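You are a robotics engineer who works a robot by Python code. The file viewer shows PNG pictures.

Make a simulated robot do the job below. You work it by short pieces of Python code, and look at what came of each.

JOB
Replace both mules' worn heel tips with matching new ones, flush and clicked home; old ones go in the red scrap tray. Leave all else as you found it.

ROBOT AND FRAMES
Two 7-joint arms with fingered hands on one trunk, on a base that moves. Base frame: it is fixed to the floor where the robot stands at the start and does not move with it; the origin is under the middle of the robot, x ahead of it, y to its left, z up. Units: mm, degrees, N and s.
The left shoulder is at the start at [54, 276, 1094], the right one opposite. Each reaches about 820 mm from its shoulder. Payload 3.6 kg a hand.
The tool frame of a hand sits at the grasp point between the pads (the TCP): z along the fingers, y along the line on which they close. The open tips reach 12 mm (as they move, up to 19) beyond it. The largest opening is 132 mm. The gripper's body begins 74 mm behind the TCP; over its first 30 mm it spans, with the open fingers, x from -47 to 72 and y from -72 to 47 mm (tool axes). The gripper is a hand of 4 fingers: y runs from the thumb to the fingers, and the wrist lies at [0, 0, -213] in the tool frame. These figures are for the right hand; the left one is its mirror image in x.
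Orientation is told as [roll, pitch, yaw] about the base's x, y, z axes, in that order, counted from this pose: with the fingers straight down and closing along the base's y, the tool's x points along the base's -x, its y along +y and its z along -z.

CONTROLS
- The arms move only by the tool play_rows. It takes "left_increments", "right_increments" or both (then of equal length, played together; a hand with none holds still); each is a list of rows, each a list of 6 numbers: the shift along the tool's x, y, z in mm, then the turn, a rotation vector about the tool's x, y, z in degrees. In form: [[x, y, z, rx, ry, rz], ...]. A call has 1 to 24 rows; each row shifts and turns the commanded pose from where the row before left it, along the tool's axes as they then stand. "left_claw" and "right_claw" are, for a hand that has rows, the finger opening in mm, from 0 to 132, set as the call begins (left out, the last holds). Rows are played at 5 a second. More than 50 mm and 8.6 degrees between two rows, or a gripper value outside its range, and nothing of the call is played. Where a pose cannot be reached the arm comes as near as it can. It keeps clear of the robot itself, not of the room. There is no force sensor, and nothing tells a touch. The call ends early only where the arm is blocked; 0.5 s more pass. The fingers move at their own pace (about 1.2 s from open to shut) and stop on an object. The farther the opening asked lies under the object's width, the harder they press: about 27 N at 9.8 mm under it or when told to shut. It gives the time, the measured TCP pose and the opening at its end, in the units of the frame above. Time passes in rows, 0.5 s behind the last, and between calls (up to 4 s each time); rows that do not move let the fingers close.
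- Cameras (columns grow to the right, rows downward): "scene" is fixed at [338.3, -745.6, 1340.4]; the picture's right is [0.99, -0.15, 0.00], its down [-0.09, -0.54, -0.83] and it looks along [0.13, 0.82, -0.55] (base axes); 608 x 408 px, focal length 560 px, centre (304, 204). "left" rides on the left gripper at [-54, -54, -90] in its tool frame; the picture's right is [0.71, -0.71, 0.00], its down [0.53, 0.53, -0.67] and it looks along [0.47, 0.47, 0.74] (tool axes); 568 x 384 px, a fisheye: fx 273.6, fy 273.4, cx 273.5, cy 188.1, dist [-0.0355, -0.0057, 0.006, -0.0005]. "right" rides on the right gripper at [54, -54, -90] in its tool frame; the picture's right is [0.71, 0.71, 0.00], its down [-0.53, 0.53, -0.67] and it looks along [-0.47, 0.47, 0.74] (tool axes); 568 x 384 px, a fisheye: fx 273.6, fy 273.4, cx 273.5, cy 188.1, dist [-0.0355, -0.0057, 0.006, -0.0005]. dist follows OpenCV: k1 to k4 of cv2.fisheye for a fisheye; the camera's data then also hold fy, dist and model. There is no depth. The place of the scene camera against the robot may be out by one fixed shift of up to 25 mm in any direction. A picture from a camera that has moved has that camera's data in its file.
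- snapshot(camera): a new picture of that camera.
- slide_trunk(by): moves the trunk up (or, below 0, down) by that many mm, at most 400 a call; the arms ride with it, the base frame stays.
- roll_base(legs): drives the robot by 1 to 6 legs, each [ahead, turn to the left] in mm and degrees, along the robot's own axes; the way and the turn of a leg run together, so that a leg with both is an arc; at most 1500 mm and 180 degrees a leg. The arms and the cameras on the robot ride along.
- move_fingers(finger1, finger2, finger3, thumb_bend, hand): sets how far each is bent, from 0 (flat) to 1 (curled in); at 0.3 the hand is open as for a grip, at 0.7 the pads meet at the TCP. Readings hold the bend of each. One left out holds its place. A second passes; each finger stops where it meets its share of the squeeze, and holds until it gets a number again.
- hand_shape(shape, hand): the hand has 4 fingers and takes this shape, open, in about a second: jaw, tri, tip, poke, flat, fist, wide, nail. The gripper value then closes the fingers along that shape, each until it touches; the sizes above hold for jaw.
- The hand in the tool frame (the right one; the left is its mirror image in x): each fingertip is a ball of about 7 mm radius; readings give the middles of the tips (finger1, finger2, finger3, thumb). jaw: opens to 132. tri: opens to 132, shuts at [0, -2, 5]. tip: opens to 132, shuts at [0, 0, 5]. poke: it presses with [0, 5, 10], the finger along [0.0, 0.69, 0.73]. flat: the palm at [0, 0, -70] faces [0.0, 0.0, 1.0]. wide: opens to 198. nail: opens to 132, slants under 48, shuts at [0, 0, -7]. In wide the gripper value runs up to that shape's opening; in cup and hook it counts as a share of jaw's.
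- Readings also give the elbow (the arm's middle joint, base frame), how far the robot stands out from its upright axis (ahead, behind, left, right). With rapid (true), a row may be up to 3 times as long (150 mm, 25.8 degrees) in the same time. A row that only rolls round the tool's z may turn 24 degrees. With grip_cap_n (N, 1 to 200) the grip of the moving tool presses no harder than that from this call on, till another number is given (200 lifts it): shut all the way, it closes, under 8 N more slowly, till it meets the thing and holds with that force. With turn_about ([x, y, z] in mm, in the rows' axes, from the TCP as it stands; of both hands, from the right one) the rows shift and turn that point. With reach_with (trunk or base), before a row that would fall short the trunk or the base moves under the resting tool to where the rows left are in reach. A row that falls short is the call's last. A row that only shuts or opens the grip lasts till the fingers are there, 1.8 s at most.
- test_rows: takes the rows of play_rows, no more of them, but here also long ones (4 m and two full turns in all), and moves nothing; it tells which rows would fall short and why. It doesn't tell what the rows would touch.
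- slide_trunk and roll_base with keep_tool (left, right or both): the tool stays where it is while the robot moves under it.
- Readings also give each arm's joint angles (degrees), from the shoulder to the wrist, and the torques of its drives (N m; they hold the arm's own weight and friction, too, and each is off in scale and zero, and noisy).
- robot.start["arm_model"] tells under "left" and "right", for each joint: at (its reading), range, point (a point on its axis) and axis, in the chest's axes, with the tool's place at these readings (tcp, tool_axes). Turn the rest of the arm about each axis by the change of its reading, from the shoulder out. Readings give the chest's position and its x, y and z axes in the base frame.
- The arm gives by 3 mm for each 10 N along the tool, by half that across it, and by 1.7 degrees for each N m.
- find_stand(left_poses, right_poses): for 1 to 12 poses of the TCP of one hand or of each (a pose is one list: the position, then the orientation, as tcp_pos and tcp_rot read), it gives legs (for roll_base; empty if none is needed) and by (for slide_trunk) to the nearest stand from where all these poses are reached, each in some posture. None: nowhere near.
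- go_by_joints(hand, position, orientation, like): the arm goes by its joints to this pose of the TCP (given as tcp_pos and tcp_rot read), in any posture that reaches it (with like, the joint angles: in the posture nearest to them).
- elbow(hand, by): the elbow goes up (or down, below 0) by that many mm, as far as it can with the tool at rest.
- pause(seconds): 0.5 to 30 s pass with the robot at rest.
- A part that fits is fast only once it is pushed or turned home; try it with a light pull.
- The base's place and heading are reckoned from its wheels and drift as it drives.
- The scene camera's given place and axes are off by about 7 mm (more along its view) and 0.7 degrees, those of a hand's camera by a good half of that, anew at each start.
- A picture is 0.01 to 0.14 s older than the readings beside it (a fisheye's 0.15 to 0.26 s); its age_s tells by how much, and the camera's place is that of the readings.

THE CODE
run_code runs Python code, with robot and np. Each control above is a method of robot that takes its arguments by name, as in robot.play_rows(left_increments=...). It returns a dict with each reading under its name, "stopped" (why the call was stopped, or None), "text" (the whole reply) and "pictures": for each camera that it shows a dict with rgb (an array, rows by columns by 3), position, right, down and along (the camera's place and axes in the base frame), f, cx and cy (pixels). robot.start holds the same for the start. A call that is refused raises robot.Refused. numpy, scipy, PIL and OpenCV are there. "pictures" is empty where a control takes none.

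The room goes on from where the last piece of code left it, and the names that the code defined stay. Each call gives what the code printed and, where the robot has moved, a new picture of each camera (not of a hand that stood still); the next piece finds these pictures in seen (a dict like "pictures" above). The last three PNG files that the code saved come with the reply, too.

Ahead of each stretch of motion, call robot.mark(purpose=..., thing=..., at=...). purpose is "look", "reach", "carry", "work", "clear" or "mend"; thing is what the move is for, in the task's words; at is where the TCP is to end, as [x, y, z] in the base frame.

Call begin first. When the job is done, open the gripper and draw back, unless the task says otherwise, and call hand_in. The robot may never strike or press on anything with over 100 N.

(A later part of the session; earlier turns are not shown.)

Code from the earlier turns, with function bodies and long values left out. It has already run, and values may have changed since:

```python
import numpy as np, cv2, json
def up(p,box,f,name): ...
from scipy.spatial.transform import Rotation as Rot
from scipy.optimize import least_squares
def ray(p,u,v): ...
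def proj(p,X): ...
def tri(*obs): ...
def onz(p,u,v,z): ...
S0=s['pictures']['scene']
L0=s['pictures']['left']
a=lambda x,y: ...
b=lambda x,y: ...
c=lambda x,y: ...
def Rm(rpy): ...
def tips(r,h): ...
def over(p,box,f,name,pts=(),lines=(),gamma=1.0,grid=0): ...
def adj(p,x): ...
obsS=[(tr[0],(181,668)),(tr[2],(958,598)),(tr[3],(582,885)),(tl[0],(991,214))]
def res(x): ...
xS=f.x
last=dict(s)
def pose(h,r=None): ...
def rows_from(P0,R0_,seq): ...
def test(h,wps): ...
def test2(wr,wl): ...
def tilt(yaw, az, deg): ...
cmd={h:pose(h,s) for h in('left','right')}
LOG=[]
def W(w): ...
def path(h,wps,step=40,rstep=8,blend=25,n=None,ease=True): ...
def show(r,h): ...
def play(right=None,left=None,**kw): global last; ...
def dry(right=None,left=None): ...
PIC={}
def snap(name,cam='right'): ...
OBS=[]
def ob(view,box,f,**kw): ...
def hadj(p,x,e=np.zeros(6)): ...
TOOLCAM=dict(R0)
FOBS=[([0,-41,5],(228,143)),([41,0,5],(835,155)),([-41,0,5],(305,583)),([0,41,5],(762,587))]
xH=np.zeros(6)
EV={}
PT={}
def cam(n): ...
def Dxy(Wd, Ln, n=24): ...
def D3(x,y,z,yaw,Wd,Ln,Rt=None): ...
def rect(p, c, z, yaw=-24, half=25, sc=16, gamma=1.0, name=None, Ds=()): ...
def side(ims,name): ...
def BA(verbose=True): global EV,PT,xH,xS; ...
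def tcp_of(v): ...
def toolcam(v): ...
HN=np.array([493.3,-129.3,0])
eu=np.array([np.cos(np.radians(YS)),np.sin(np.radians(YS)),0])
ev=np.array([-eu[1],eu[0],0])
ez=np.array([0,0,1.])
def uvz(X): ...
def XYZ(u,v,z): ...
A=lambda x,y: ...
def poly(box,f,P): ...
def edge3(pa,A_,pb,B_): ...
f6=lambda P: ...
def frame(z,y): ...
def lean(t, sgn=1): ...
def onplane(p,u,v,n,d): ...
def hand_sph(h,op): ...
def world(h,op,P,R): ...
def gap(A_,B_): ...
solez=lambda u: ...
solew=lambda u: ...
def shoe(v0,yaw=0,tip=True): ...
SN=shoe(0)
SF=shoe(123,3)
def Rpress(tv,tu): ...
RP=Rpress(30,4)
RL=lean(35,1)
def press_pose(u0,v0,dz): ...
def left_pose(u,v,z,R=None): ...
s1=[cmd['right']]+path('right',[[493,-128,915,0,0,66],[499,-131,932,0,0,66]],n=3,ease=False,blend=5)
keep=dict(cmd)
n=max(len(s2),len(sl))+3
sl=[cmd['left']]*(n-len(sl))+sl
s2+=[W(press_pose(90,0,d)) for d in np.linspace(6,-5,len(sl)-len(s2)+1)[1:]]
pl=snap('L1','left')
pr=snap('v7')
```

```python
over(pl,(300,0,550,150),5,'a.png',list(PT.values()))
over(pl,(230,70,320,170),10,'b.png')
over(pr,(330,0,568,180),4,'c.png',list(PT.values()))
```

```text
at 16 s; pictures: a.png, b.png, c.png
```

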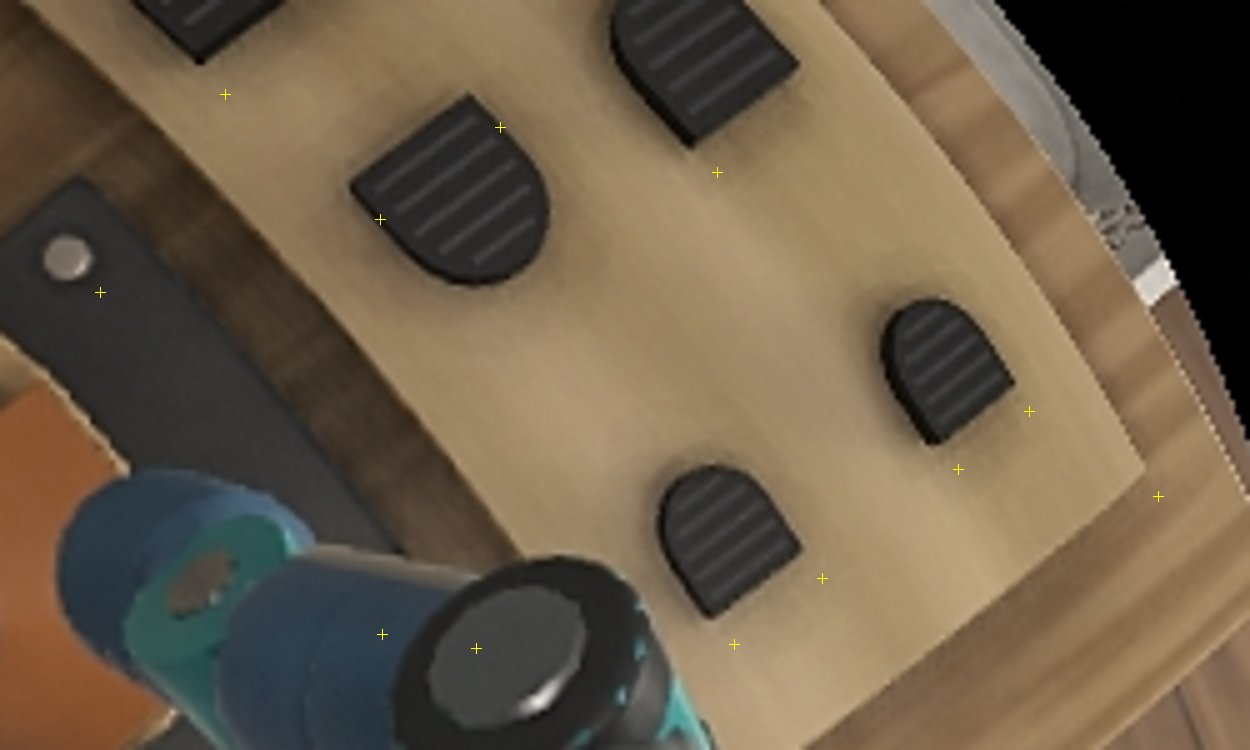

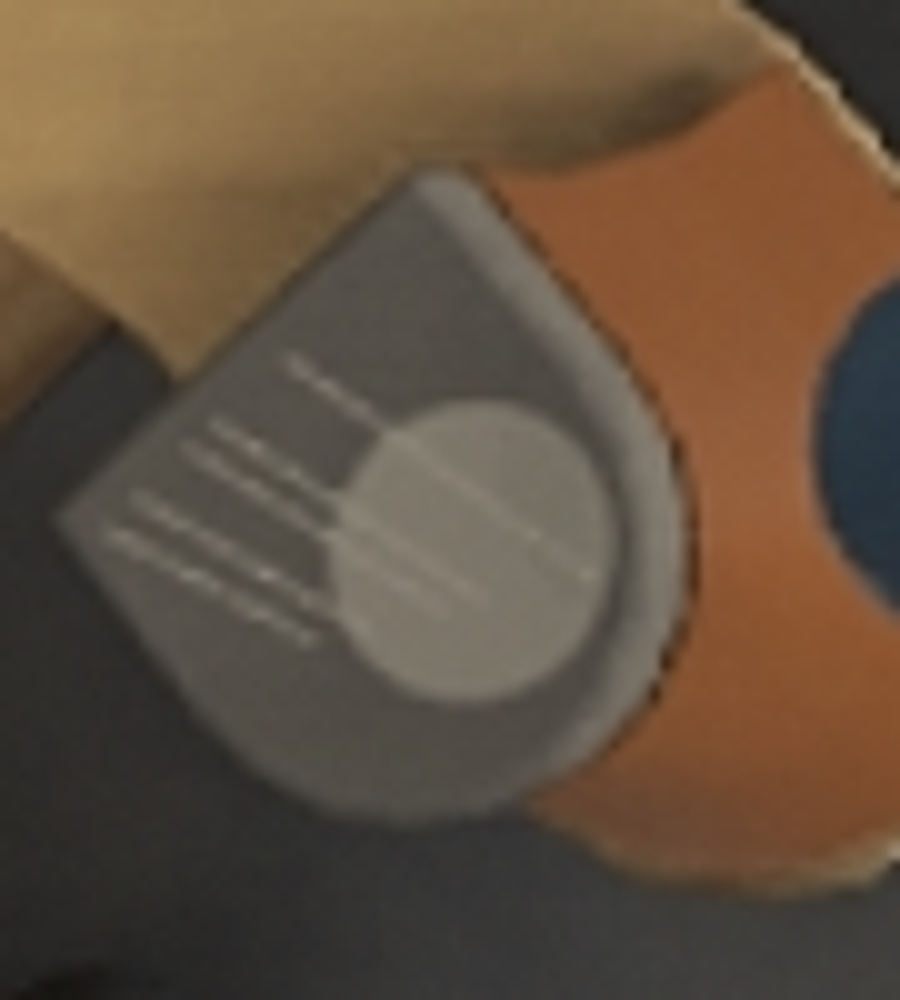

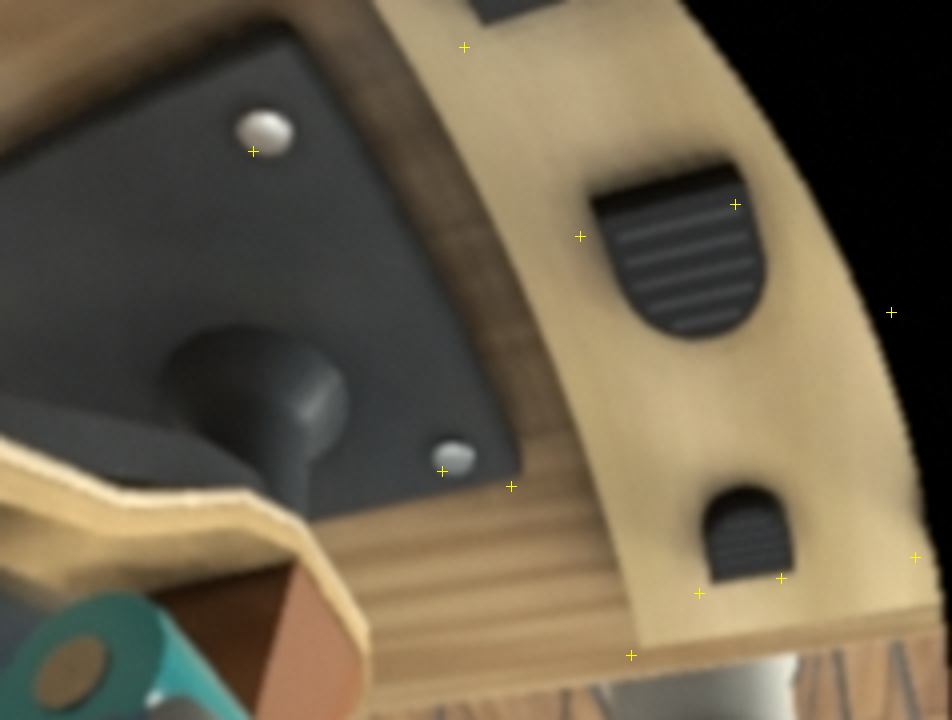

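```python
ob('L1',(300,0),5,sc2=(67,258),l1a=(203,62),m1a=(351,188),m1b=(471,94),m2a=(698,143),m2b=(800,63),s1a=(713,617),s1b=(803,547),s2a=(938,445),s2b=(1017,382),bc3=(1146,468))
ob('L1',(230,70),10,spotN=(473,552),tNl=(55,520),hNr=(470,168))
ob('L1',(150,40),4,sc4=(341,722),spotF=(68,744))
ob('v7',(330,0),4,sc2=(265,132),sc1=(454,458),pl1=(522,472),bc1=(641,648),s1a=(711,584),s1b=(795,571),l1a=(482,27))
ob('v4',(220,0),4,sc1=(450,290),pl1=(535,291),bc1=(757,443),bc3=(1123,169),s1a=(784,299),s1b=(860,242),s2a=(979,154),s2b=(1042,108))
ob('v4',(170,80),5,spotN=(578,490),hNr=(512,216))
TC={'right':TOOLCAM,'left':dict(L0)}
TC['left'].update(position=np.array([-54.,-54,-90]),right=np.array([.7071,-.7071,0]),down=np.array([.5255,.5255,-.6691]),along=np.array([.4731,.4731,.7431]))
FO={'right':[(X,(140+u/4-.5,70+v/4-.5)) for X,(u,v) in FOBS],
    'left':[(X,(150+u/4-.5,40+v/4-.5)) for X,(u,v) in (([-35,0,5],(222,297)),([0,-35,5],(727,297)),([0,35,5],(272,660)),([35,0,5],(672,662)))]}
XH={'right':xH,'left':np.zeros(6)}
hand=lambda v:'left' if v.startswith('L') else 'right'
def CM(p): return np.c_[p['right'],p['down'],p['along']]
def base_cam(v):
    # mean of the picture's own pose and of the one that follows from the TCP reading
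    p=PIC[v];h=hand(v);P,R=pose(h,p['r']);q=dict(p)
    C=Rot.from_matrix([CM(p),R@CM(TC[h])]).mean().as_matrix()
    q['position']=(p['position']+P+R@TC[h]['position'])/2;q['right'],q['down'],q['along']=C.T
    return q
def cam(n): return adj(PIC[n],xS) if n.startswith('S') else hadj(base_cam(n),XH[hand(n)],EV.get(n,np.zeros(6)))
def tcp_of(v):
    p=cam(v);T=hadj(TC[hand(v)],XH[hand(v)]);R=CM(p)@np.linalg.inv(CM(T))
    return p['position']-R@T['position'],R
SIG=np.array([.5,.5,.5,.15,.15,.15])
TOUCH=[('v4','spotN',np.array([np.nan,np.nan,-4.5]),1.0)]
def BA(verbose=True):
    global xS,xH,EV,PT
    names=sorted({o[1] for o in OBS if sum(q[1]==o[1] for q in OBS)>1});views=sorted({o[0] for o in OBS if not o[0].startswith('S')})
    X0=[PT[n] if n in PT else tri(*[(cam(v),u,w) for v,k,u,w in OBS if k==n])[0] for n in names];O=[o for o in OBS if o[1] in names]
    B={v:base_cam(v) for v in views};nv=6*len(views)
    def unpack(x):
        return x[:6],{'right':x[6:12],'left':x[12:18]},x[18:20],dict(zip(views,x[20:20+nv].reshape(-1,6))),dict(zip(names,x[20+nv:].reshape(-1,3)))
    idx={v:[i for i,o in enumerate(O) if o[0]==v] for v in views+['S']};UV=np.array([o[2:] for o in O])
    def res(x):
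        a_,H,nz,E,P=unpack(x);C={v:hadj(B[v],H[hand(v)],E[v]) for v in views};C['S']=adj(S0,a_);q=np.zeros((len(O),2))
        for v,I in idx.items():
            if I:q[I]=proj(C[v],[P[O[i][1]] for i in I])
        r=list(((q-UV)/.4).ravel())
        for X,(u,v) in obsS: r+=list((proj(C['S'],X)[0]-[60+u/4-.5,60+v/4-.5])/2)
        for h in H:
            T=hadj(TC[h],H[h])
            for X,uv in FO[h]:
                X=np.array(X,float);X[:2]*=1+nz[0]/np.abs(X[:2]).max();X[2]+=nz[1]
                r+=list((proj(T,X)[0]-uv)/1.5)
            r+=list(H[h][:3]/2.5)+list(H[h][3:]/.35)
        for v,k,X,sg in TOUCH:
            T=hadj(TC[hand(v)],H[hand(v)]);Y=T['position']+CM(T)@CM(C[v]).T@(P[k]-C[v]['position'])
            r+=list(((Y-X)/sg)[~np.isnan(X)])
        return np.r_[r,a_[:3]/18,a_[3:]/.6,nz/1.5,np.concatenate([E[v]/SIG for v in views])]
    f=least_squares(res,np.r_[xS,XH['right'],XH['left'],0,0,np.concatenate([EV.get(v,np.zeros(6)) for v in views]),np.ravel(X0)],loss='soft_l1',f_scale=2,max_nfev=25)
    xS,H,nz,EV,PT=unpack(f.x);XH.update(H);xH=XH['right']
    sd=np.sqrt(np.diag(np.linalg.inv(f.jac.T@f.jac)))
    print('xS',xS.round(2),'\nR',XH['right'].round(2),'sd',sd[6:12].round(2),'\nL',XH['left'].round(2),'sd',sd[12:18].round(2),nz.round(2),'cost',f.cost)
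    for v in views: print(v,EV[v].round(2))
    if verbose:
        for n in names: print(n,PT[n].round(1),uvz(PT[n]))
    for i,o in enumerate(O):
        if np.hypot(*f.fun[2*i:2*i+2])>2.2: print('res',o[:2],(f.fun[2*i:2*i+2]*.4).round(1))
BA()
print(tcp_of('L1')[0].round(1))
side([rect(cam(v),HN,PT['spotN'][2],sc=10,Ds=[(29,29)],gamma=.7) for v in('v2','v4','L1')],'a.png')
```

```text
xS [15.94 15.01 -1.97  0.57 -0.42 -0.48] 
R [ 0.41  2.25  1.94  0.05 -0.08 -0.14] sd [0.47 0.73 1.1  0.14 0.15 0.18] 
L [ 2.14  2.63  1.27 -0.42  0.37  0.  ] sd [0.58 0.83 1.14 0.23 0.22 0.2 ] [1.15 0.07] cost 63.34767404131033
L1 [-0.37 -0.42 -0.44 -0.06  0.16  0.01]
v0 [ 0.05  0.27 -0.09  0.09 -0.05  0.07]
v1 [ 0.13 -0.41  0.3  -0.14  0.02 -0.37]
v2 [ 0.51  0.24 -0.55 -0.01 -0.13  0.01]
v3 [-0.53  0.01  0.26 -0.02 -0.01  0.09]
v4 [ 0.02 -0.1   0.02  0.01  0.09  0.05]
v7 [ 0.2   0.32  0.19  0.17 -0.02 -0.04]
bc1 [ 371.  -154.   784.1] [-101.7  -72.3  784.1]
bc2 [ 586.8 -245.7  781.1] [132.7 -68.4 781.1]
bc3 [ 317.8 -273.8  783.2] [-101.5 -203.3  783.2]
hNr [ 500.6 -149.3  897.4] [ 14.8 -15.3 897.4]
l1a [ 522.3 -235.9  789.1] [ 69.9 -85.6 789.1]
l1b [ 506.7 -272.2  790.6] [  70.3 -125.1  790.6]
m1a [ 484.9 -223.9  789.8] [ 30.8 -89.9 789.8]
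m1b [ 472.1 -253.   791.4] [  30.9 -121.6  791.4]
m2a [ 431.3 -268.2  790.4] [  -0.2 -152.1  790.4]
m2b [ 419.  -297.2  791.6] [   0.4 -183.5  791.6]
pl1 [ 431.6 -158.9  771.6] [-44.3 -52.1 771.6]
s1a [ 390.1 -187.3  791.4] [-70.6 -95.  791.4]
s1b [ 380.9 -208.5  791.5] [ -70.4 -118.   791.5]
s2a [ 365.1 -243.9  791. ] [ -70.5 -156.8  791. ]
s2b [ 356.1 -265.   791.4] [ -70.2 -179.7  791.4]
sc1 [ 449.6 -151.6  775.8] [-30.8 -38.2 775.8]
sc2 [ 532.1 -187.7  775.7] [ 59.2 -37.6 775.7]
sc3 [606.6 -12.1 783.7] [ 55.8 153.2 783.7]
sc4 [530.3  31.2 776. ] [-31.5 161.7 776. ]
spotF [538.6 -16.9 904.3] [ -4.4 121.1 904.3]
spotN [ 487.7 -131.1  904.8] [ -4.4  -3.9 904.8]
tNl [ 512.3 -120.5  904.1] [ 13.8  15.7 904.1]
res ('S', 'pl1') [0.  1.1]
res ('v2', 'tNl') [-0.9 -0.4]
res ('L1', 'l1a') [-1.  -0.2]
[ 470.1 -119.5  941. ]
at 16 s; pictures: a.png
```

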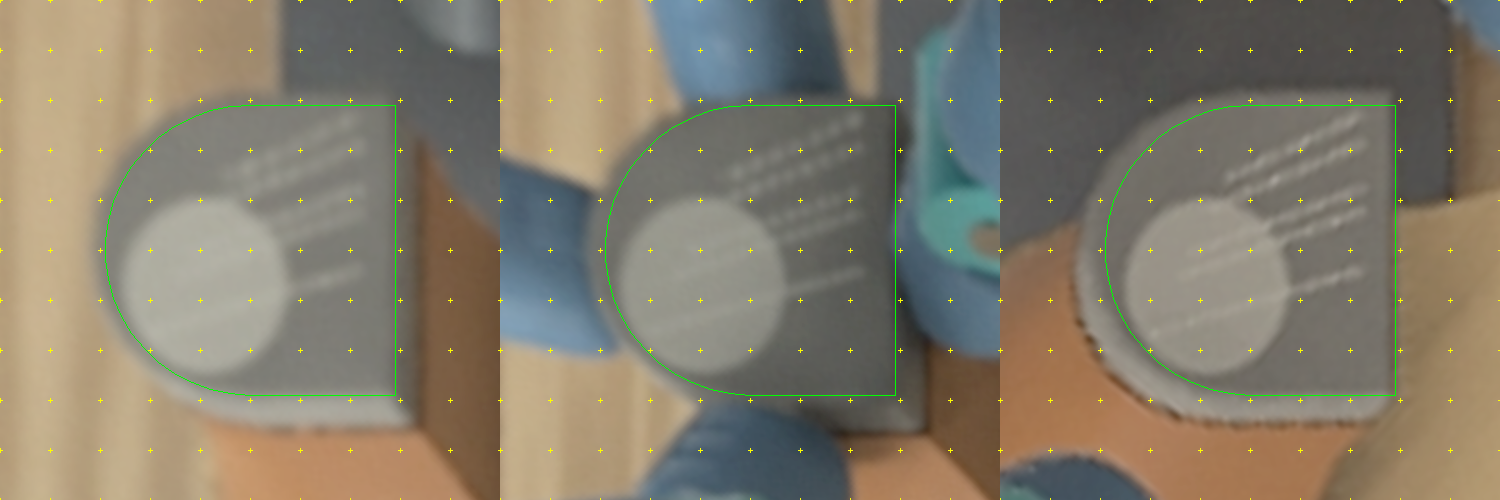

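```python
g=left_pose(1.8,0.5,899.7)
robot.mark(purpose='reach',thing="near mule's worn heel tip",at=list(map(float,g[:3])))
seq=path('left',[left_pose(-4,0.5,915),g],step=14,blend=6)
Rw=world('right',6,*pose('right',LOG[-1]))
print([(gap(world('left',56,*q),Rw)[0],gap(world('left',56,*q),SN)[0]) for q in seq])
r=play(left=seq)
pl=snap('L2','left')
over(cam('L2'),(170,80,380,260),5,'a.png',tips(last,'left'),[D3(*XYZ(-.5,.5,904.8),-24,30,30),D3(*XYZ(-.5,.5,897.2),-24,30,30)],gamma=.7)
print([uvz(t) for t in tips(last,'left')])
```

```text
[(27.1, 26.7), (20.6, 18.5), (16.6, 11.5), (15.1, 6.2), (14.2, 3.7)]
t 17.3 stopped None
left pos [489.6, -129.1, 907.1] rot [0.4, -34.7, -24.2] open 55.3 cmd [ 492.5 -128.4  903.8]
  tips [[-35.8, -0.1, 3.9], [0.0, 34.2, 5.5], [35.6, -0.1, 4.8], [-0.1, -34.4, 5.2]] bend [0.53, 0.53, 0.53, 0.53]
  q [97.4, 11.9, -77.1, 84.8, -121.0, 74.1, -16.2] tq [11.42, 4.08, 5.87, -0.47, -0.64, -0.14, 0.03] elbow [359.9, 209.4, 1102.8]
[array([ 28.2,  -1.5, 924.3]), array([ -0.3,  32.9, 902.8]), array([-30. ,  -1.3, 882.9]), array([ -0.4, -35.7, 902.7])]
at 17 s; pictures: scene, left, a.png
```

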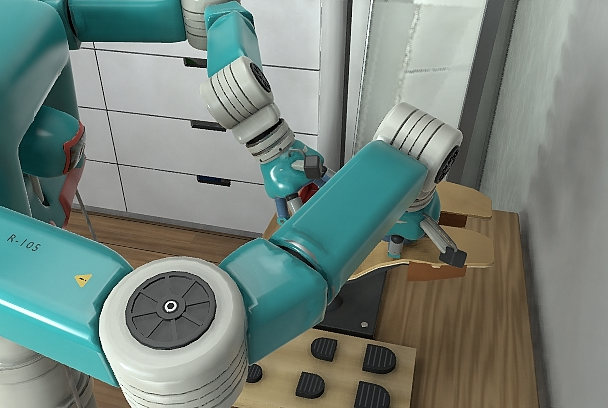

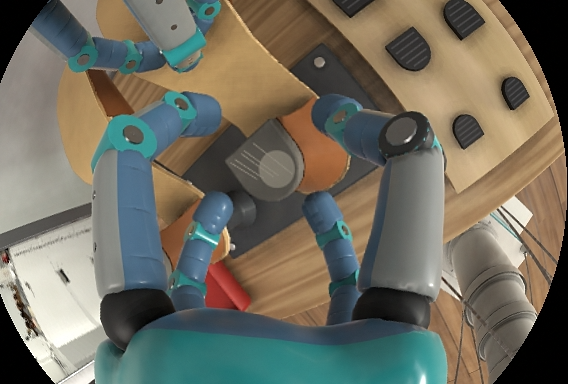

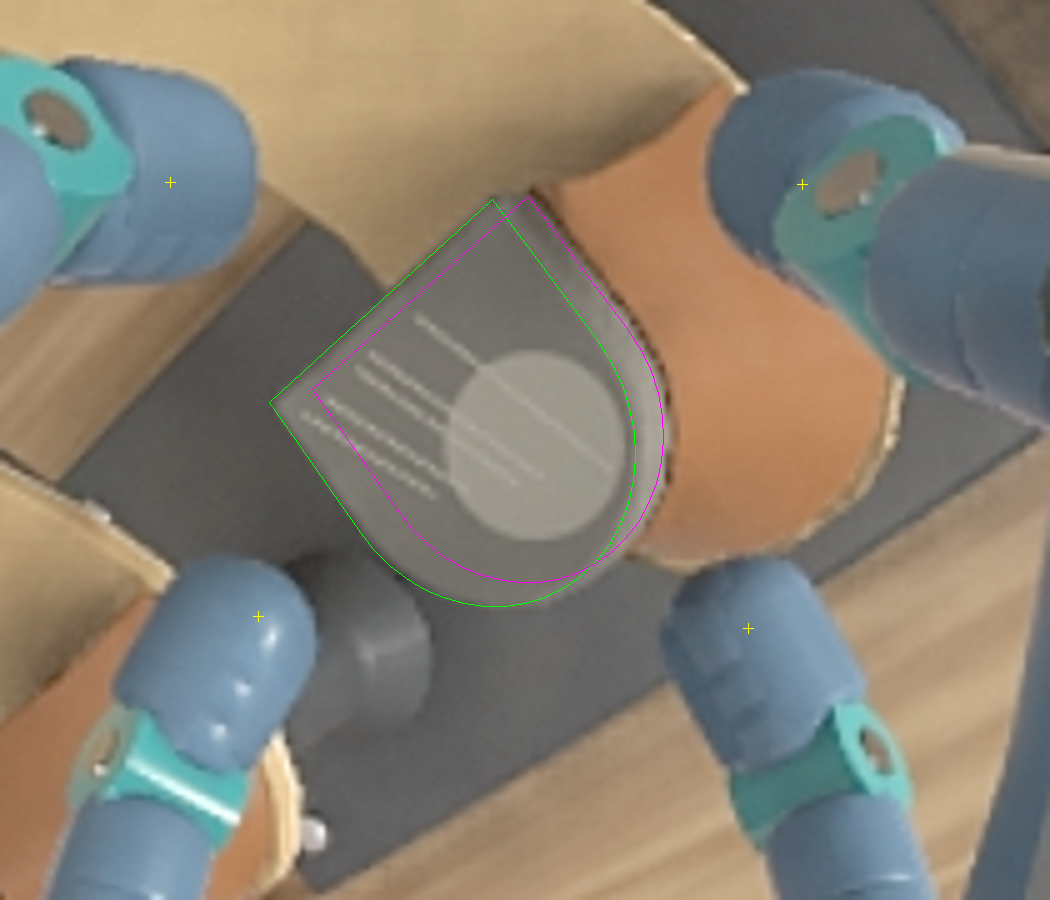

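```python
last=r=robot.pause(seconds=0.5);show(r,['left','right']);print([uvz(t) for t in tips(last,'left')])
```

```text
t 17.8 stopped None
left pos [491.7, -128.4, 906.4] rot [0.4, -34.7, -24.2] open 55.3 cmd [ 492.5 -128.4  903.8]
  tips [[-35.8, -0.1, 3.9], [0.0, 34.2, 5.5], [35.6, -0.1, 4.8], [-0.1, -34.4, 5.2]] bend [0.53, 0.53, 0.53, 0.53]
  q [97.5, 12.0, -77.0, 84.9, -121.0, 74.2, -16.2] tq [11.73, 4.26, 5.75, -0.16, -0.51, -0.2, 0.01] elbow [359.9, 209.4, 1102.8]
right pos [572.3, -166.8, 907.9] rot [3.4, -30.2, 66.3] open 6.1 cmd [ 574.8 -168.3  902.6]
  tips [[9.7, 0.0, 5.1], [0.6, 8.8, 4.7], [-10.8, -0.2, 5.6], [0.2, -8.8, 5.1]] bend [0.68, 0.69, 0.68, 0.68]
  q [70.9, 50.4, -51.1, 83.1, -85.1, 74.1, 65.7] tq [8.04, 7.63, 2.9, -1.1, -1.37, -0.17, 0.01] elbow [313.0, -446.5, 1047.5]
[array([ 29.8,  -0. , 923.6]), array([  1.3,  34.4, 902.1]), array([-28.4,   0.2, 882.2]), array([  1.2, -34.2, 902. ])]
at 18 s; pictures: scene
```

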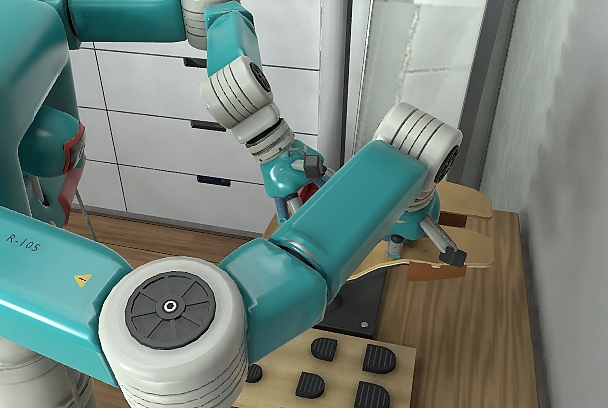

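```python
r=play(left=[W(left_pose(1.5,0.5,897.3))])
robot.mark(purpose='work',thing="near mule's worn heel tip",at=list(map(float,cmd['left'][0])))
last=r=robot.move_fingers(finger2=0.8,thumb_bend=0.8,finger3=0.49,hand='left');show(r,['left']);print([uvz(t) for t in tips(last,'left')])
pl=snap('L3','left')
over(cam('L3'),(170,80,380,260),5,'a.png',tips(last,'left'),[D3(*XYZ(-.5,.5,904.8),-24,30,30),D3(*XYZ(-.5,.5,897.2),-24,30,30)],gamma=.7)
```

```text
t 18.4 stopped None
left pos [490.1, -127.6, 904.5] rot [0.3, -34.7, -24.2] open 55.3 cmd [ 492.3 -128.3  901.4]
  tips [[-35.8, -0.1, 3.9], [0.0, 34.2, 5.5], [35.6, -0.1, 4.8], [-0.1, -34.4, 5.2]] bend [0.53, 0.53, 0.53, 0.53]
  q [97.2, 11.9, -77.2, 84.9, -121.3, 74.0, -16.0] tq [11.85, 3.29, 5.76, -0.36, -0.49, -0.18, 0.02] elbow [359.3, 209.2, 1100.0]
t 19.4 stopped None
left pos [489.1, -129.3, 904.0] rot [0.2, -34.7, -24.3] open 22.4 cmd [ 492.3 -128.3  901.4]
  tips [[-35.8, -0.1, 3.9], [-0.6, 25.1, 5.9], [40.7, -0.1, 5.3], [0.7, -14.4, 6.0]] bend [0.53, 0.58, 0.49, 0.67]
  q [97.3, 11.8, -77.2, 84.9, -121.2, 74.0, -16.1] tq [11.55, 5.36, 5.42, -1.29, -0.74, 0.34, -0.01] elbow [358.9, 206.7, 1103.8]
[array([ 27.8,  -2. , 921.2]), array([  0.1,  23.4, 899.6]), array([-34.3,  -1.6, 876.5]), array([ -1. , -16.1, 898.6])]
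at 19 s; pictures: scene, left, a.png
```

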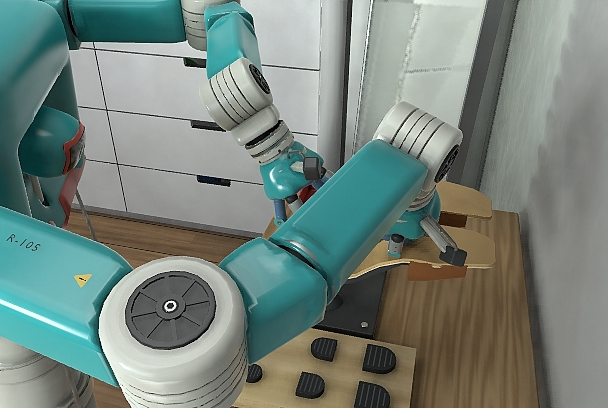

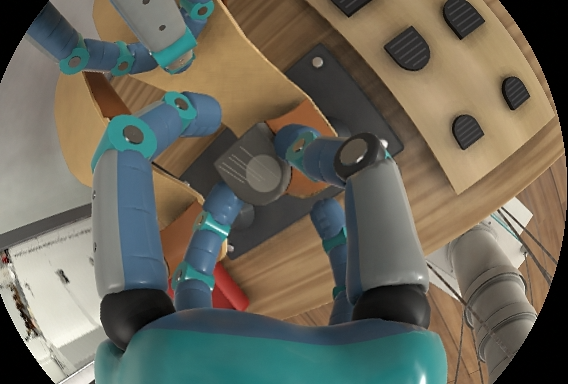

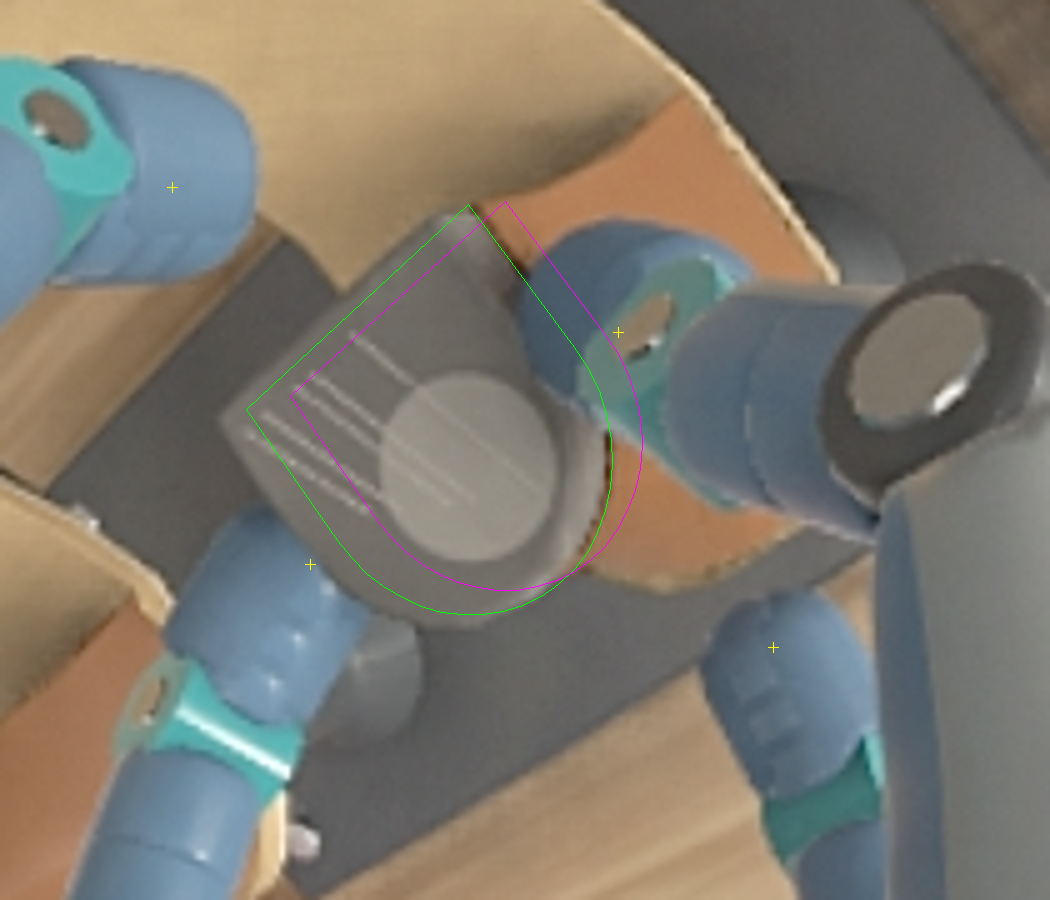

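```python
g=left_pose(1.5,0.5,897.3+20)
robot.mark(purpose='work',thing="near mule's worn heel tip",at=list(map(float,g[:3])))
r=play(left=path('left',[g],n=7,ease=False));show(r,['right'])
print([uvz(t) for t in tips(last,'left')])
pl=snap('L4','left');pr=snap('v8')
over(cam('L4'),(170,60,380,260),5,'a.png',gamma=.7)
```

```text
t 21.3 stopped None
left pos [491.8, -128.4, 921.6] rot [0.1, -34.6, -24.2] open 22.1 cmd [ 492.3 -128.3  921.4]
  tips [[-35.8, -0.1, 3.9], [0.2, 26.4, 5.8], [40.7, -0.1, 5.3], [-0.1, -13.4, 5.6]] bend [0.53, 0.58, 0.49, 0.67]
  q [98.7, 12.4, -75.9, 84.6, -119.4, 74.9, -17.2] tq [14.62, 6.01, 7.82, -0.46, -1.4, 0.02, 0.04] elbow [359.2, 206.1, 1112.5]
t 21.3 stopped None
right pos [574.0, -167.2, 911.1] rot [3.1, -30.4, 66.3] open 6.6 cmd [ 574.8 -168.3  902.6]
  tips [[9.3, -0.2, 4.5], [0.6, 8.8, 4.7], [-10.8, -0.2, 5.6], [-0.3, -8.3, 4.2]] bend [0.69, 0.69, 0.68, 0.68]
  q [71.1, 50.5, -50.9, 83.1, -85.0, 74.0, 65.7] tq [6.06, 6.63, 1.23, -1.23, -1.51, 0.47, 0.03] elbow [313.6, -441.7, 1045.6]
[array([ 29.9,   0. , 938.7]), array([  1.5,  26.6, 916.8]), array([-32.2,   0.2, 894.1]), array([  1.5, -13.2, 917. ])]
at 21 s; pictures: scene, left, a.png
```

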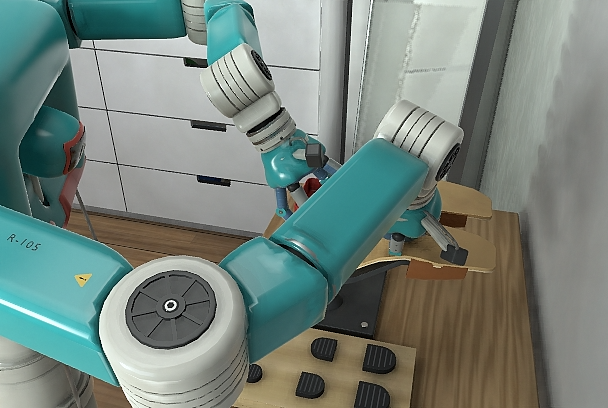

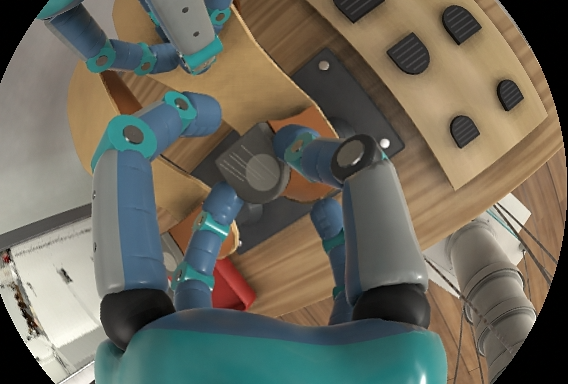

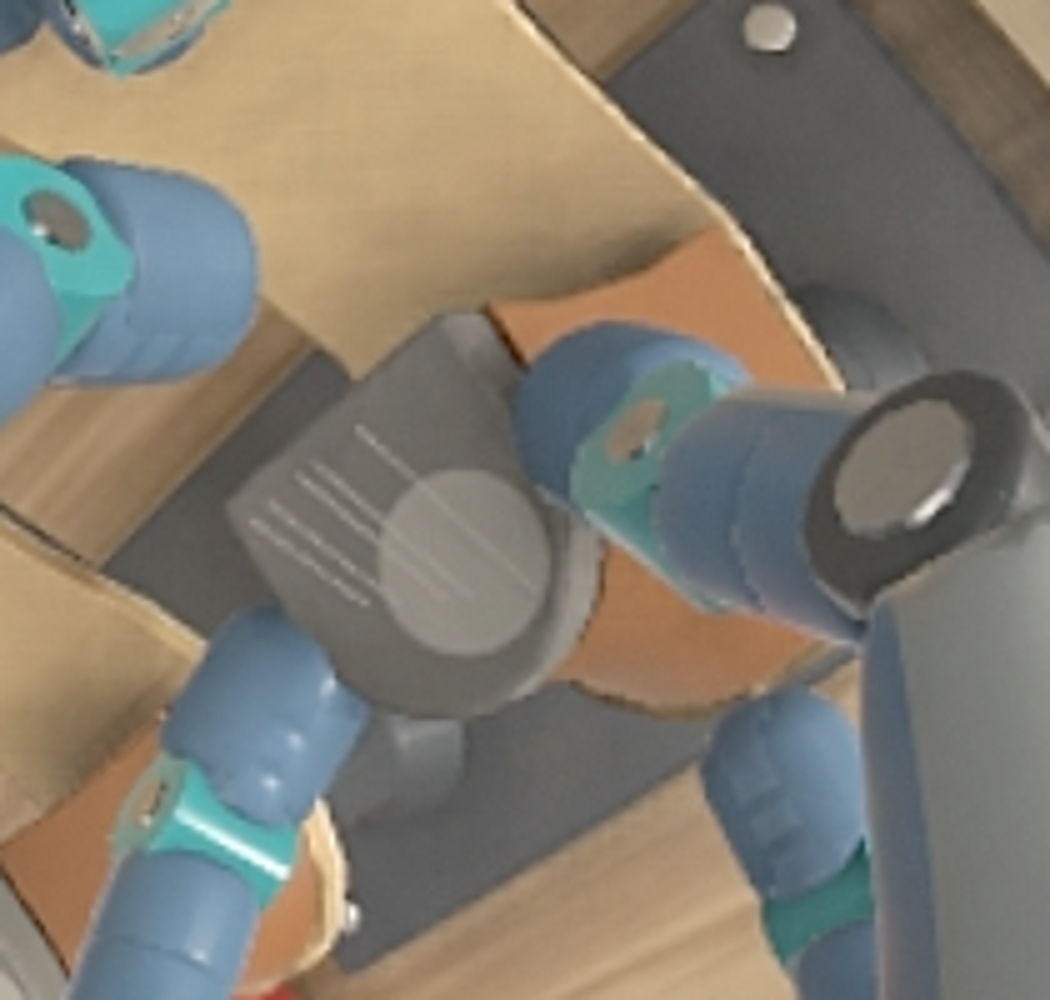

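```python
ps=snap('S8','scene')
side([over(S0,(340,190,510,310),4,None),over(ps,(340,190,510,310),4,None)],'a.png')
side([over(PIC['v7'],(40,0,470,260),2,None),over(PIC['v8'],(40,0,470,260),2,None)],'b.png')
side([over(PIC['L2'],(30,0,400,260),2,None),over(PIC['L4'],(30,0,400,260),2,None)],'c.png')
```

```text
at 21 s; pictures: a.png, b.png, c.png
```

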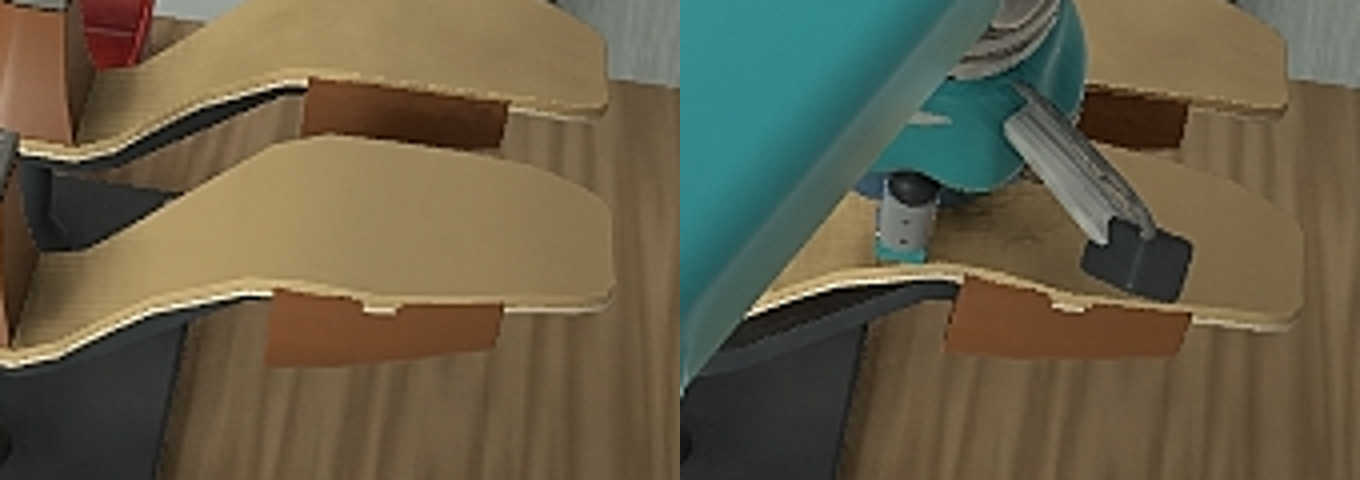

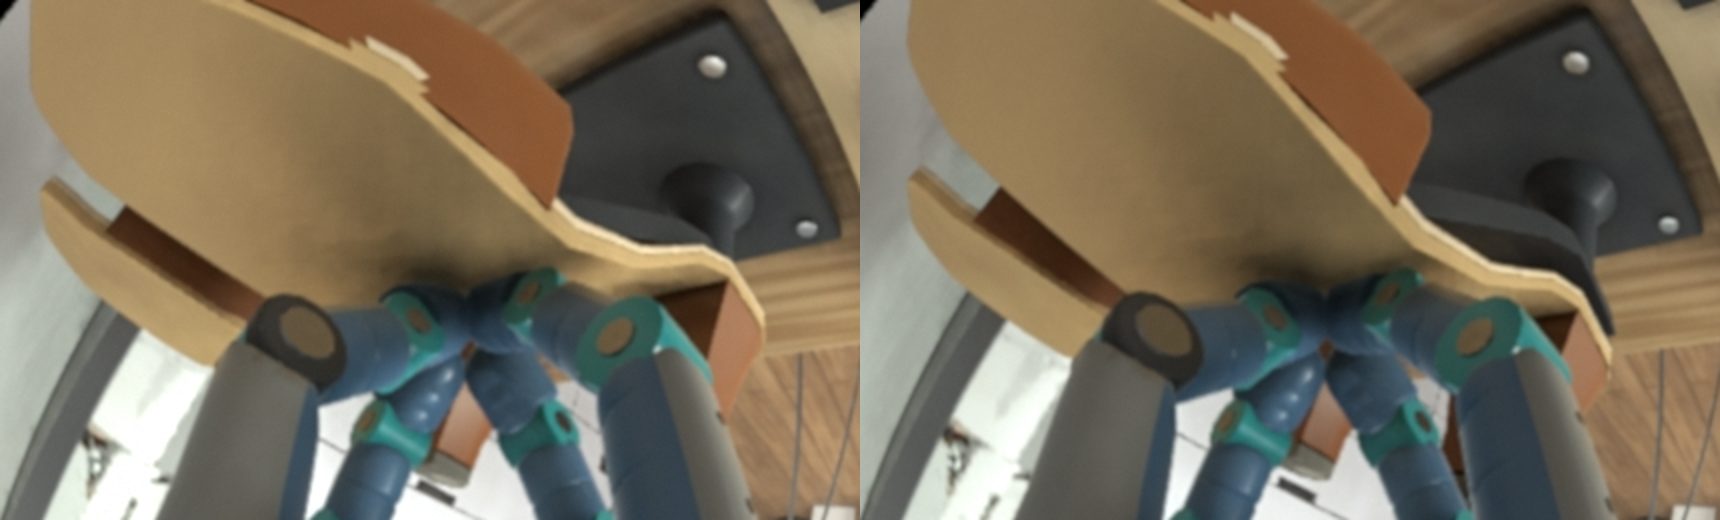

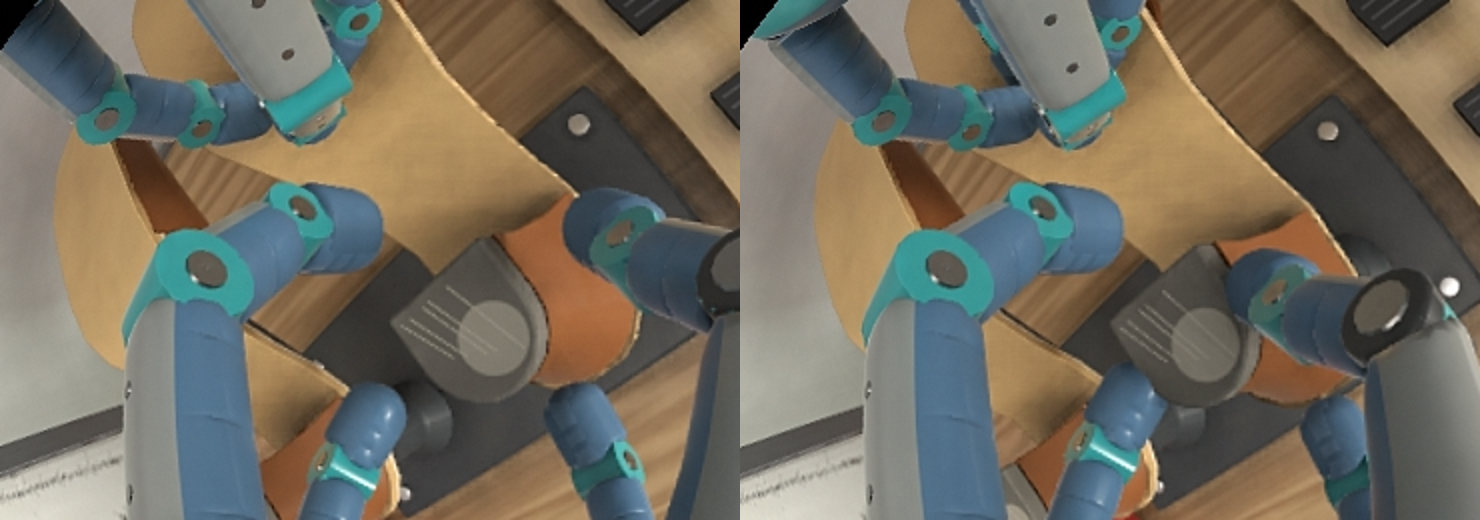

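```python
def hand_sph(h,op):
    op=np.broadcast_to(op,4);Sp=[]
    for d,o in zip(([1,0],[0,1],[-1,0],[0,-1]),op):
        O=[0,26,48,70,132,178]
        rk=np.interp(o,O,[39,46.7,50.7,56.6,57,64]);rd=np.interp(o,O,[18,29.3,35.4,45.5,67,85])
        J=np.array([[37,-73,11],[rk,np.interp(o,O[-2:],[-40,-47]),11.5],[rd,np.interp(o,O[-2:],[-14,-24]),9.5],[o/2+7,np.interp(o,O[-2:],[5,-6]),7]])
        for i in range(3):
            for t in np.linspace(0,1,5):
                r,z,q=J[i]*(1-t)+J[i+1]*t;Sp.append([d[0]*r,d[1]*r,z,q])
    for z in(-92,-110):
        for a_ in np.radians(range(0,360,45)):Sp.append([28*np.cos(a_),28*np.sin(a_),z,20])
    for z in range(-140,-270,-25):Sp.append([0,0,z,42])
    Sp+=[[59,-59,-98,22],[40,-40,-110,12]]
    Sp=np.array(Sp,float)
    if h=='left':Sp[:,0]*=-1
    return Sp
TIPS=[14,29,44,59]
def Rpress(tv,tu,roll=0): return frame(-ez+ev*np.tan(np.radians(tv))-eu*np.tan(np.radians(tu)),-eu)@Rot.from_euler('z',roll,degrees=True).as_matrix()
def touch_z(u0,v0,R,sh):
    lo,hi=850,930
    for i in range(9):
        z=(lo+hi)/2
        if gap(world('right',6,XYZ(u0,v0,z)-5*R[:,2],R)[TIPS],sh)[0]>0:hi=z
        else:lo=z
    return z
out=[]
for tl in(55,65):
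    RL2=lean(tl,1);PL=XYZ(0,0,903)-5*RL2[:,2]
    Ls=[world('left',[178,o,178,o],PL+dz*ez,RL2) for o,dz in((50,0),(26,0),(26,22))]
    print(tl,'L-shoe',gap(Ls[0],SN),gap(Ls[0],SF))
    for u0 in(50,56,62):
        for tv in(25,35,45):
            for tu in(0,12):
                for roll in(0,45):
                    R=Rpress(tv,tu,roll);z=touch_z(u0,0,R,SN);Rw=world('right',6,XYZ(u0,0,z)-5*R[:,2],R)
                    rest=np.delete(Rw,[k-j for k in TIPS for j in range(3)],0)
                    out.append((tl,u0,tv,tu,roll,round(z,1),gap(rest,SN)[0],min(gap(L,Rw)[0] for L in Ls)))
for o in out:
    if o[6]>1.5 and o[7]>6:print(o)
```

```text
55 L-shoe (10.5, 59) (59.5, 19)
65 L-shoe (10.5, 59) (59.2, 19)
(55, 56, 35, 0, 45, 882.3, 1.6, 8.6)
(55, 62, 35, 0, 45, 886.7, 1.7, 9.8)
(55, 62, 45, 0, 0, 884.8, 1.6, 6.7)
(65, 56, 35, 0, 45, 882.3, 1.6, 13.8)
(65, 62, 35, 0, 45, 886.7, 1.7, 17.5)
(65, 62, 45, 0, 0, 884.8, 1.6, 6.7)
at 21 s; pictures: none, as the robot has not moved
```

```python
g=left_pose(1.0,-5.5,897.0)
robot.mark(purpose='mend',thing="near mule",at=list(map(float,g[:3])))
r=play(left=path('left',[left_pose(1.2,-5.5,905),g],n=6,blend=8))
print([uvz(t) for t in tips(last,'left')])
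pl=snap('L5','left');ps=snap('S9','scene')
over(cam('L5'),(170,60,380,260),4,'a.png',lines=[D3(*XYZ(-.5,.5,904.8),-24,30,30),D3(*XYZ(-.5,.5,897.2),-24,30,30)],gamma=.7)
side([over(S0,(340,190,510,310),4,None),over(ps,(340,190,510,310),4,None)],'b.png')
```

```text
t 22.9 stopped None
left pos [488.4, -134.1, 904.6] rot [0.3, -34.9, -24.2] open 21.8 cmd [ 489.4 -133.6  901.1]
  tips [[-35.8, -0.1, 3.9], [-0.1, 27.0, 6.7], [40.7, -0.1, 5.3], [-0.1, -13.4, 5.6]] bend [0.53, 0.58, 0.49, 0.67]
  q [97.6, 11.1, -77.3, 84.4, -121.3, 74.2, -15.6] tq [10.51, 2.89, 4.79, 0.02, 0.37, -0.11, -0.04] elbow [359.0, 201.7, 1102.8]
[array([ 29.1,  -6.6, 921.9]), array([  1.4,  20.6, 899.3]), array([-32.9,  -6.3, 877. ]), array([  0.8, -19.8, 900. ])]
at 23 s; pictures: scene, right, left, a.png, b.png
```

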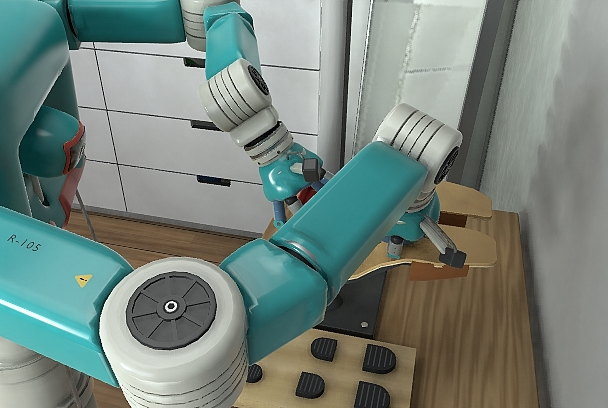

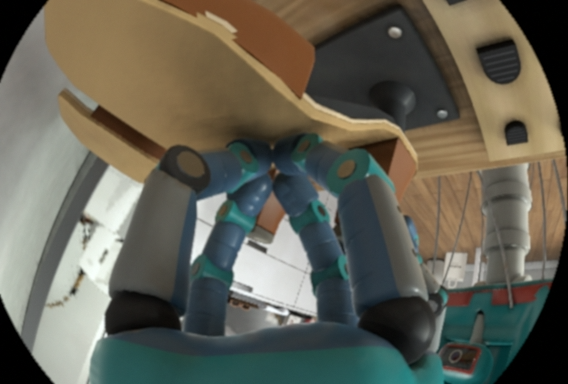

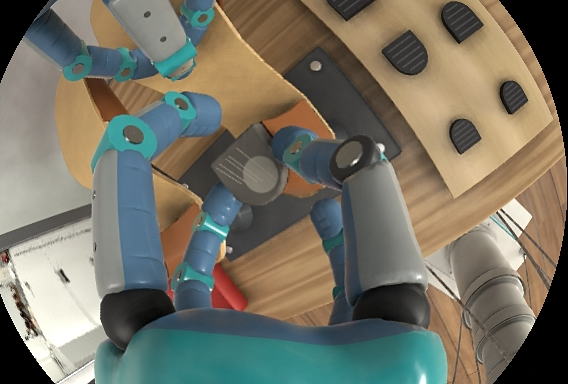

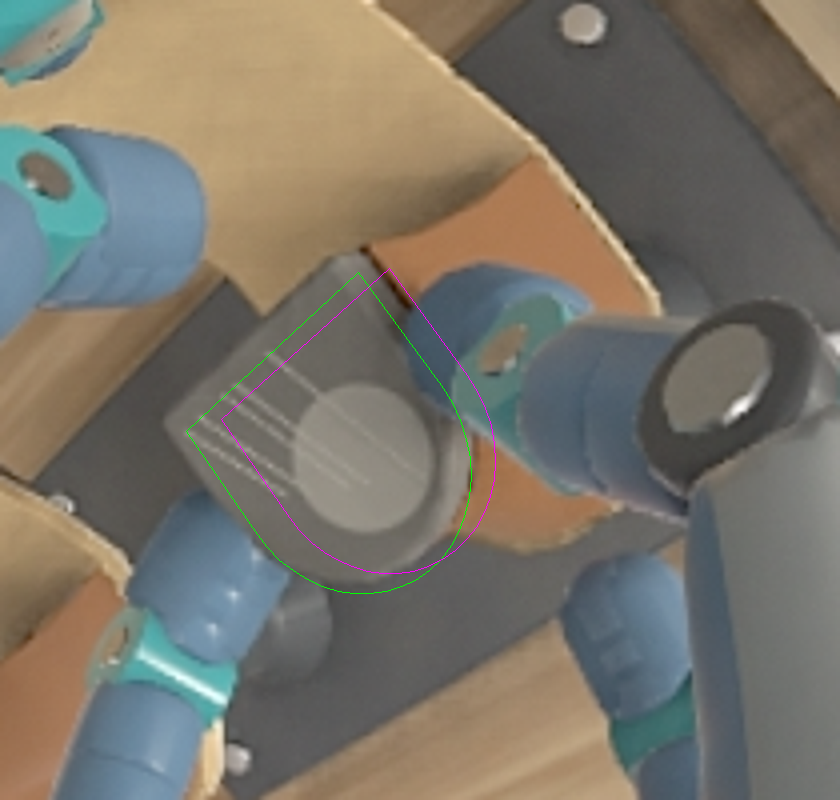

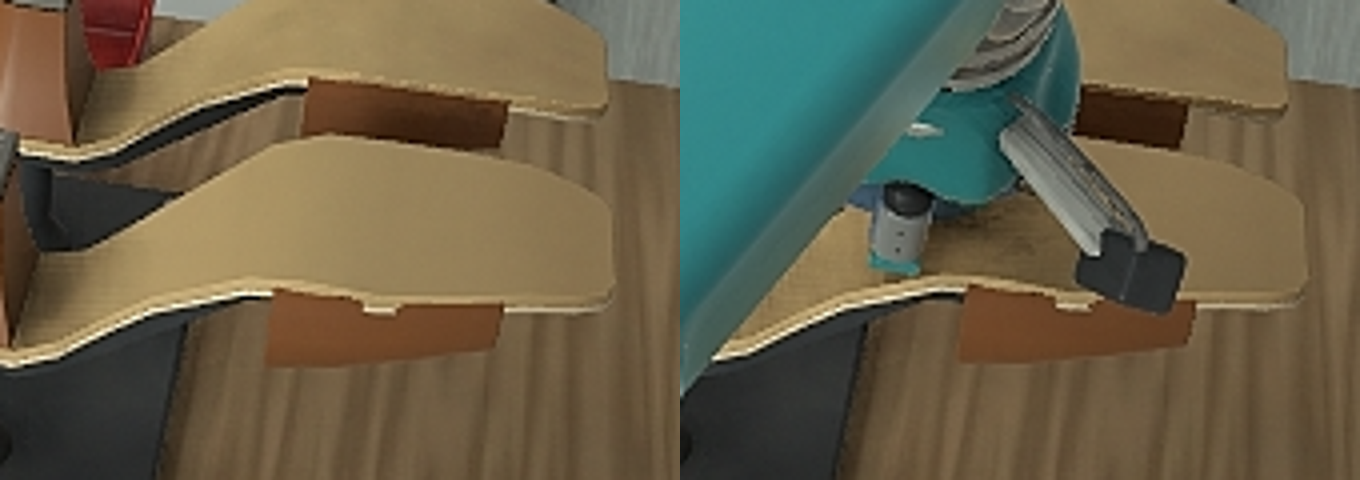

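```python
RP2=Rpress(35,0,45);RL2=lean(65,1)
def pp(u,v,z,R): return [*(XYZ(u,v,z)-5*R[:,2]),R]
keep=dict(cmd)
a_r=path('right',[pp(88,-1,916,Rpress(31,3,12))],n=3,ease=False)
a_l=[cmd['left']]+path('left',[left_pose(-2.5,-6,897.0)],n=2,ease=False)
cmd['right']=a_r[-1];cmd['left']=a_l[-1]
b_l=[cmd['left']]+path('left',[left_pose(-18,-2,907,lean(42)),left_pose(-36,0,917,RL2)],n=6,ease=False,blend=10)
b_r=path('right',[pp(66,0,912,Rpress(34,1,34)),pp(58,0,892,RP2)],n=7,ease=False,blend=12)
for qr,ql in zip(b_r,b_l):
    Rw=world('right',6,*qr);Lw=world('left',[56,56,66,56],*ql);print(gap(Rw,Lw),gap(Rw,SN),gap(Lw,SN),gap(Lw,SF))
for o in(56,90,132,178):
    Lw=world('left',[o,min(o,132),o,min(o,132)],*b_l[-1]);print(o,gap(Rw,Lw),gap(Lw,SN),gap(Lw,SF))
cmd.update(keep)
print(dry(right=a_r+b_r+[W(pp(56,0,872,RP2))]*3,left=a_l+b_l+[W(left_pose(-10,0,905,RL2)),W(left_pose(0,0,900,RL2)),W(left_pose(0,0,925,RL2))]))
print(np.abs(rows_from(*cmd['right'],a_r+b_r)).max(0),np.abs(rows_from(*cmd['left'],a_l+b_l)).max(0))
```

```text
(9.3, 19) (12.0, 59) (7.6, 29) (62.2, 19)
(20.3, 19) (12.9, 59) (13.3, 29) (66.6, 21)
(25.5, 19) (14.7, 59) (18.0, 29) (69.7, 22)
(26.4, 19) (16.7, 59) (21.0, 29) (71.2, 28)
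(26.2, 19) (16.2, 59) (24.4, 29) (72.3, 29)
(27.4, 19) (11.5, 59) (27.8, 29) (73.5, 29)
(32.0, 19) (6.6, 59) (29.6, 44) (74.9, 29)
56 (32.0, 19) (28.0, 44) (74.9, 29)
90 (27.8, 18) (32.6, 44) (59.6, 29)
132 (26.5, 16) (32.6, 44) (42.2, 29)
178 (37.2, 62) (52.1, 44) (42.2, 29)
True
[5.95485936 4.53319404 7.08776244 0.26183474 0.7414637  4.71700101] [ 5.40745646  2.85714286 12.17477569  0.          5.          0.        ]
at 23 s; pictures: scene
```

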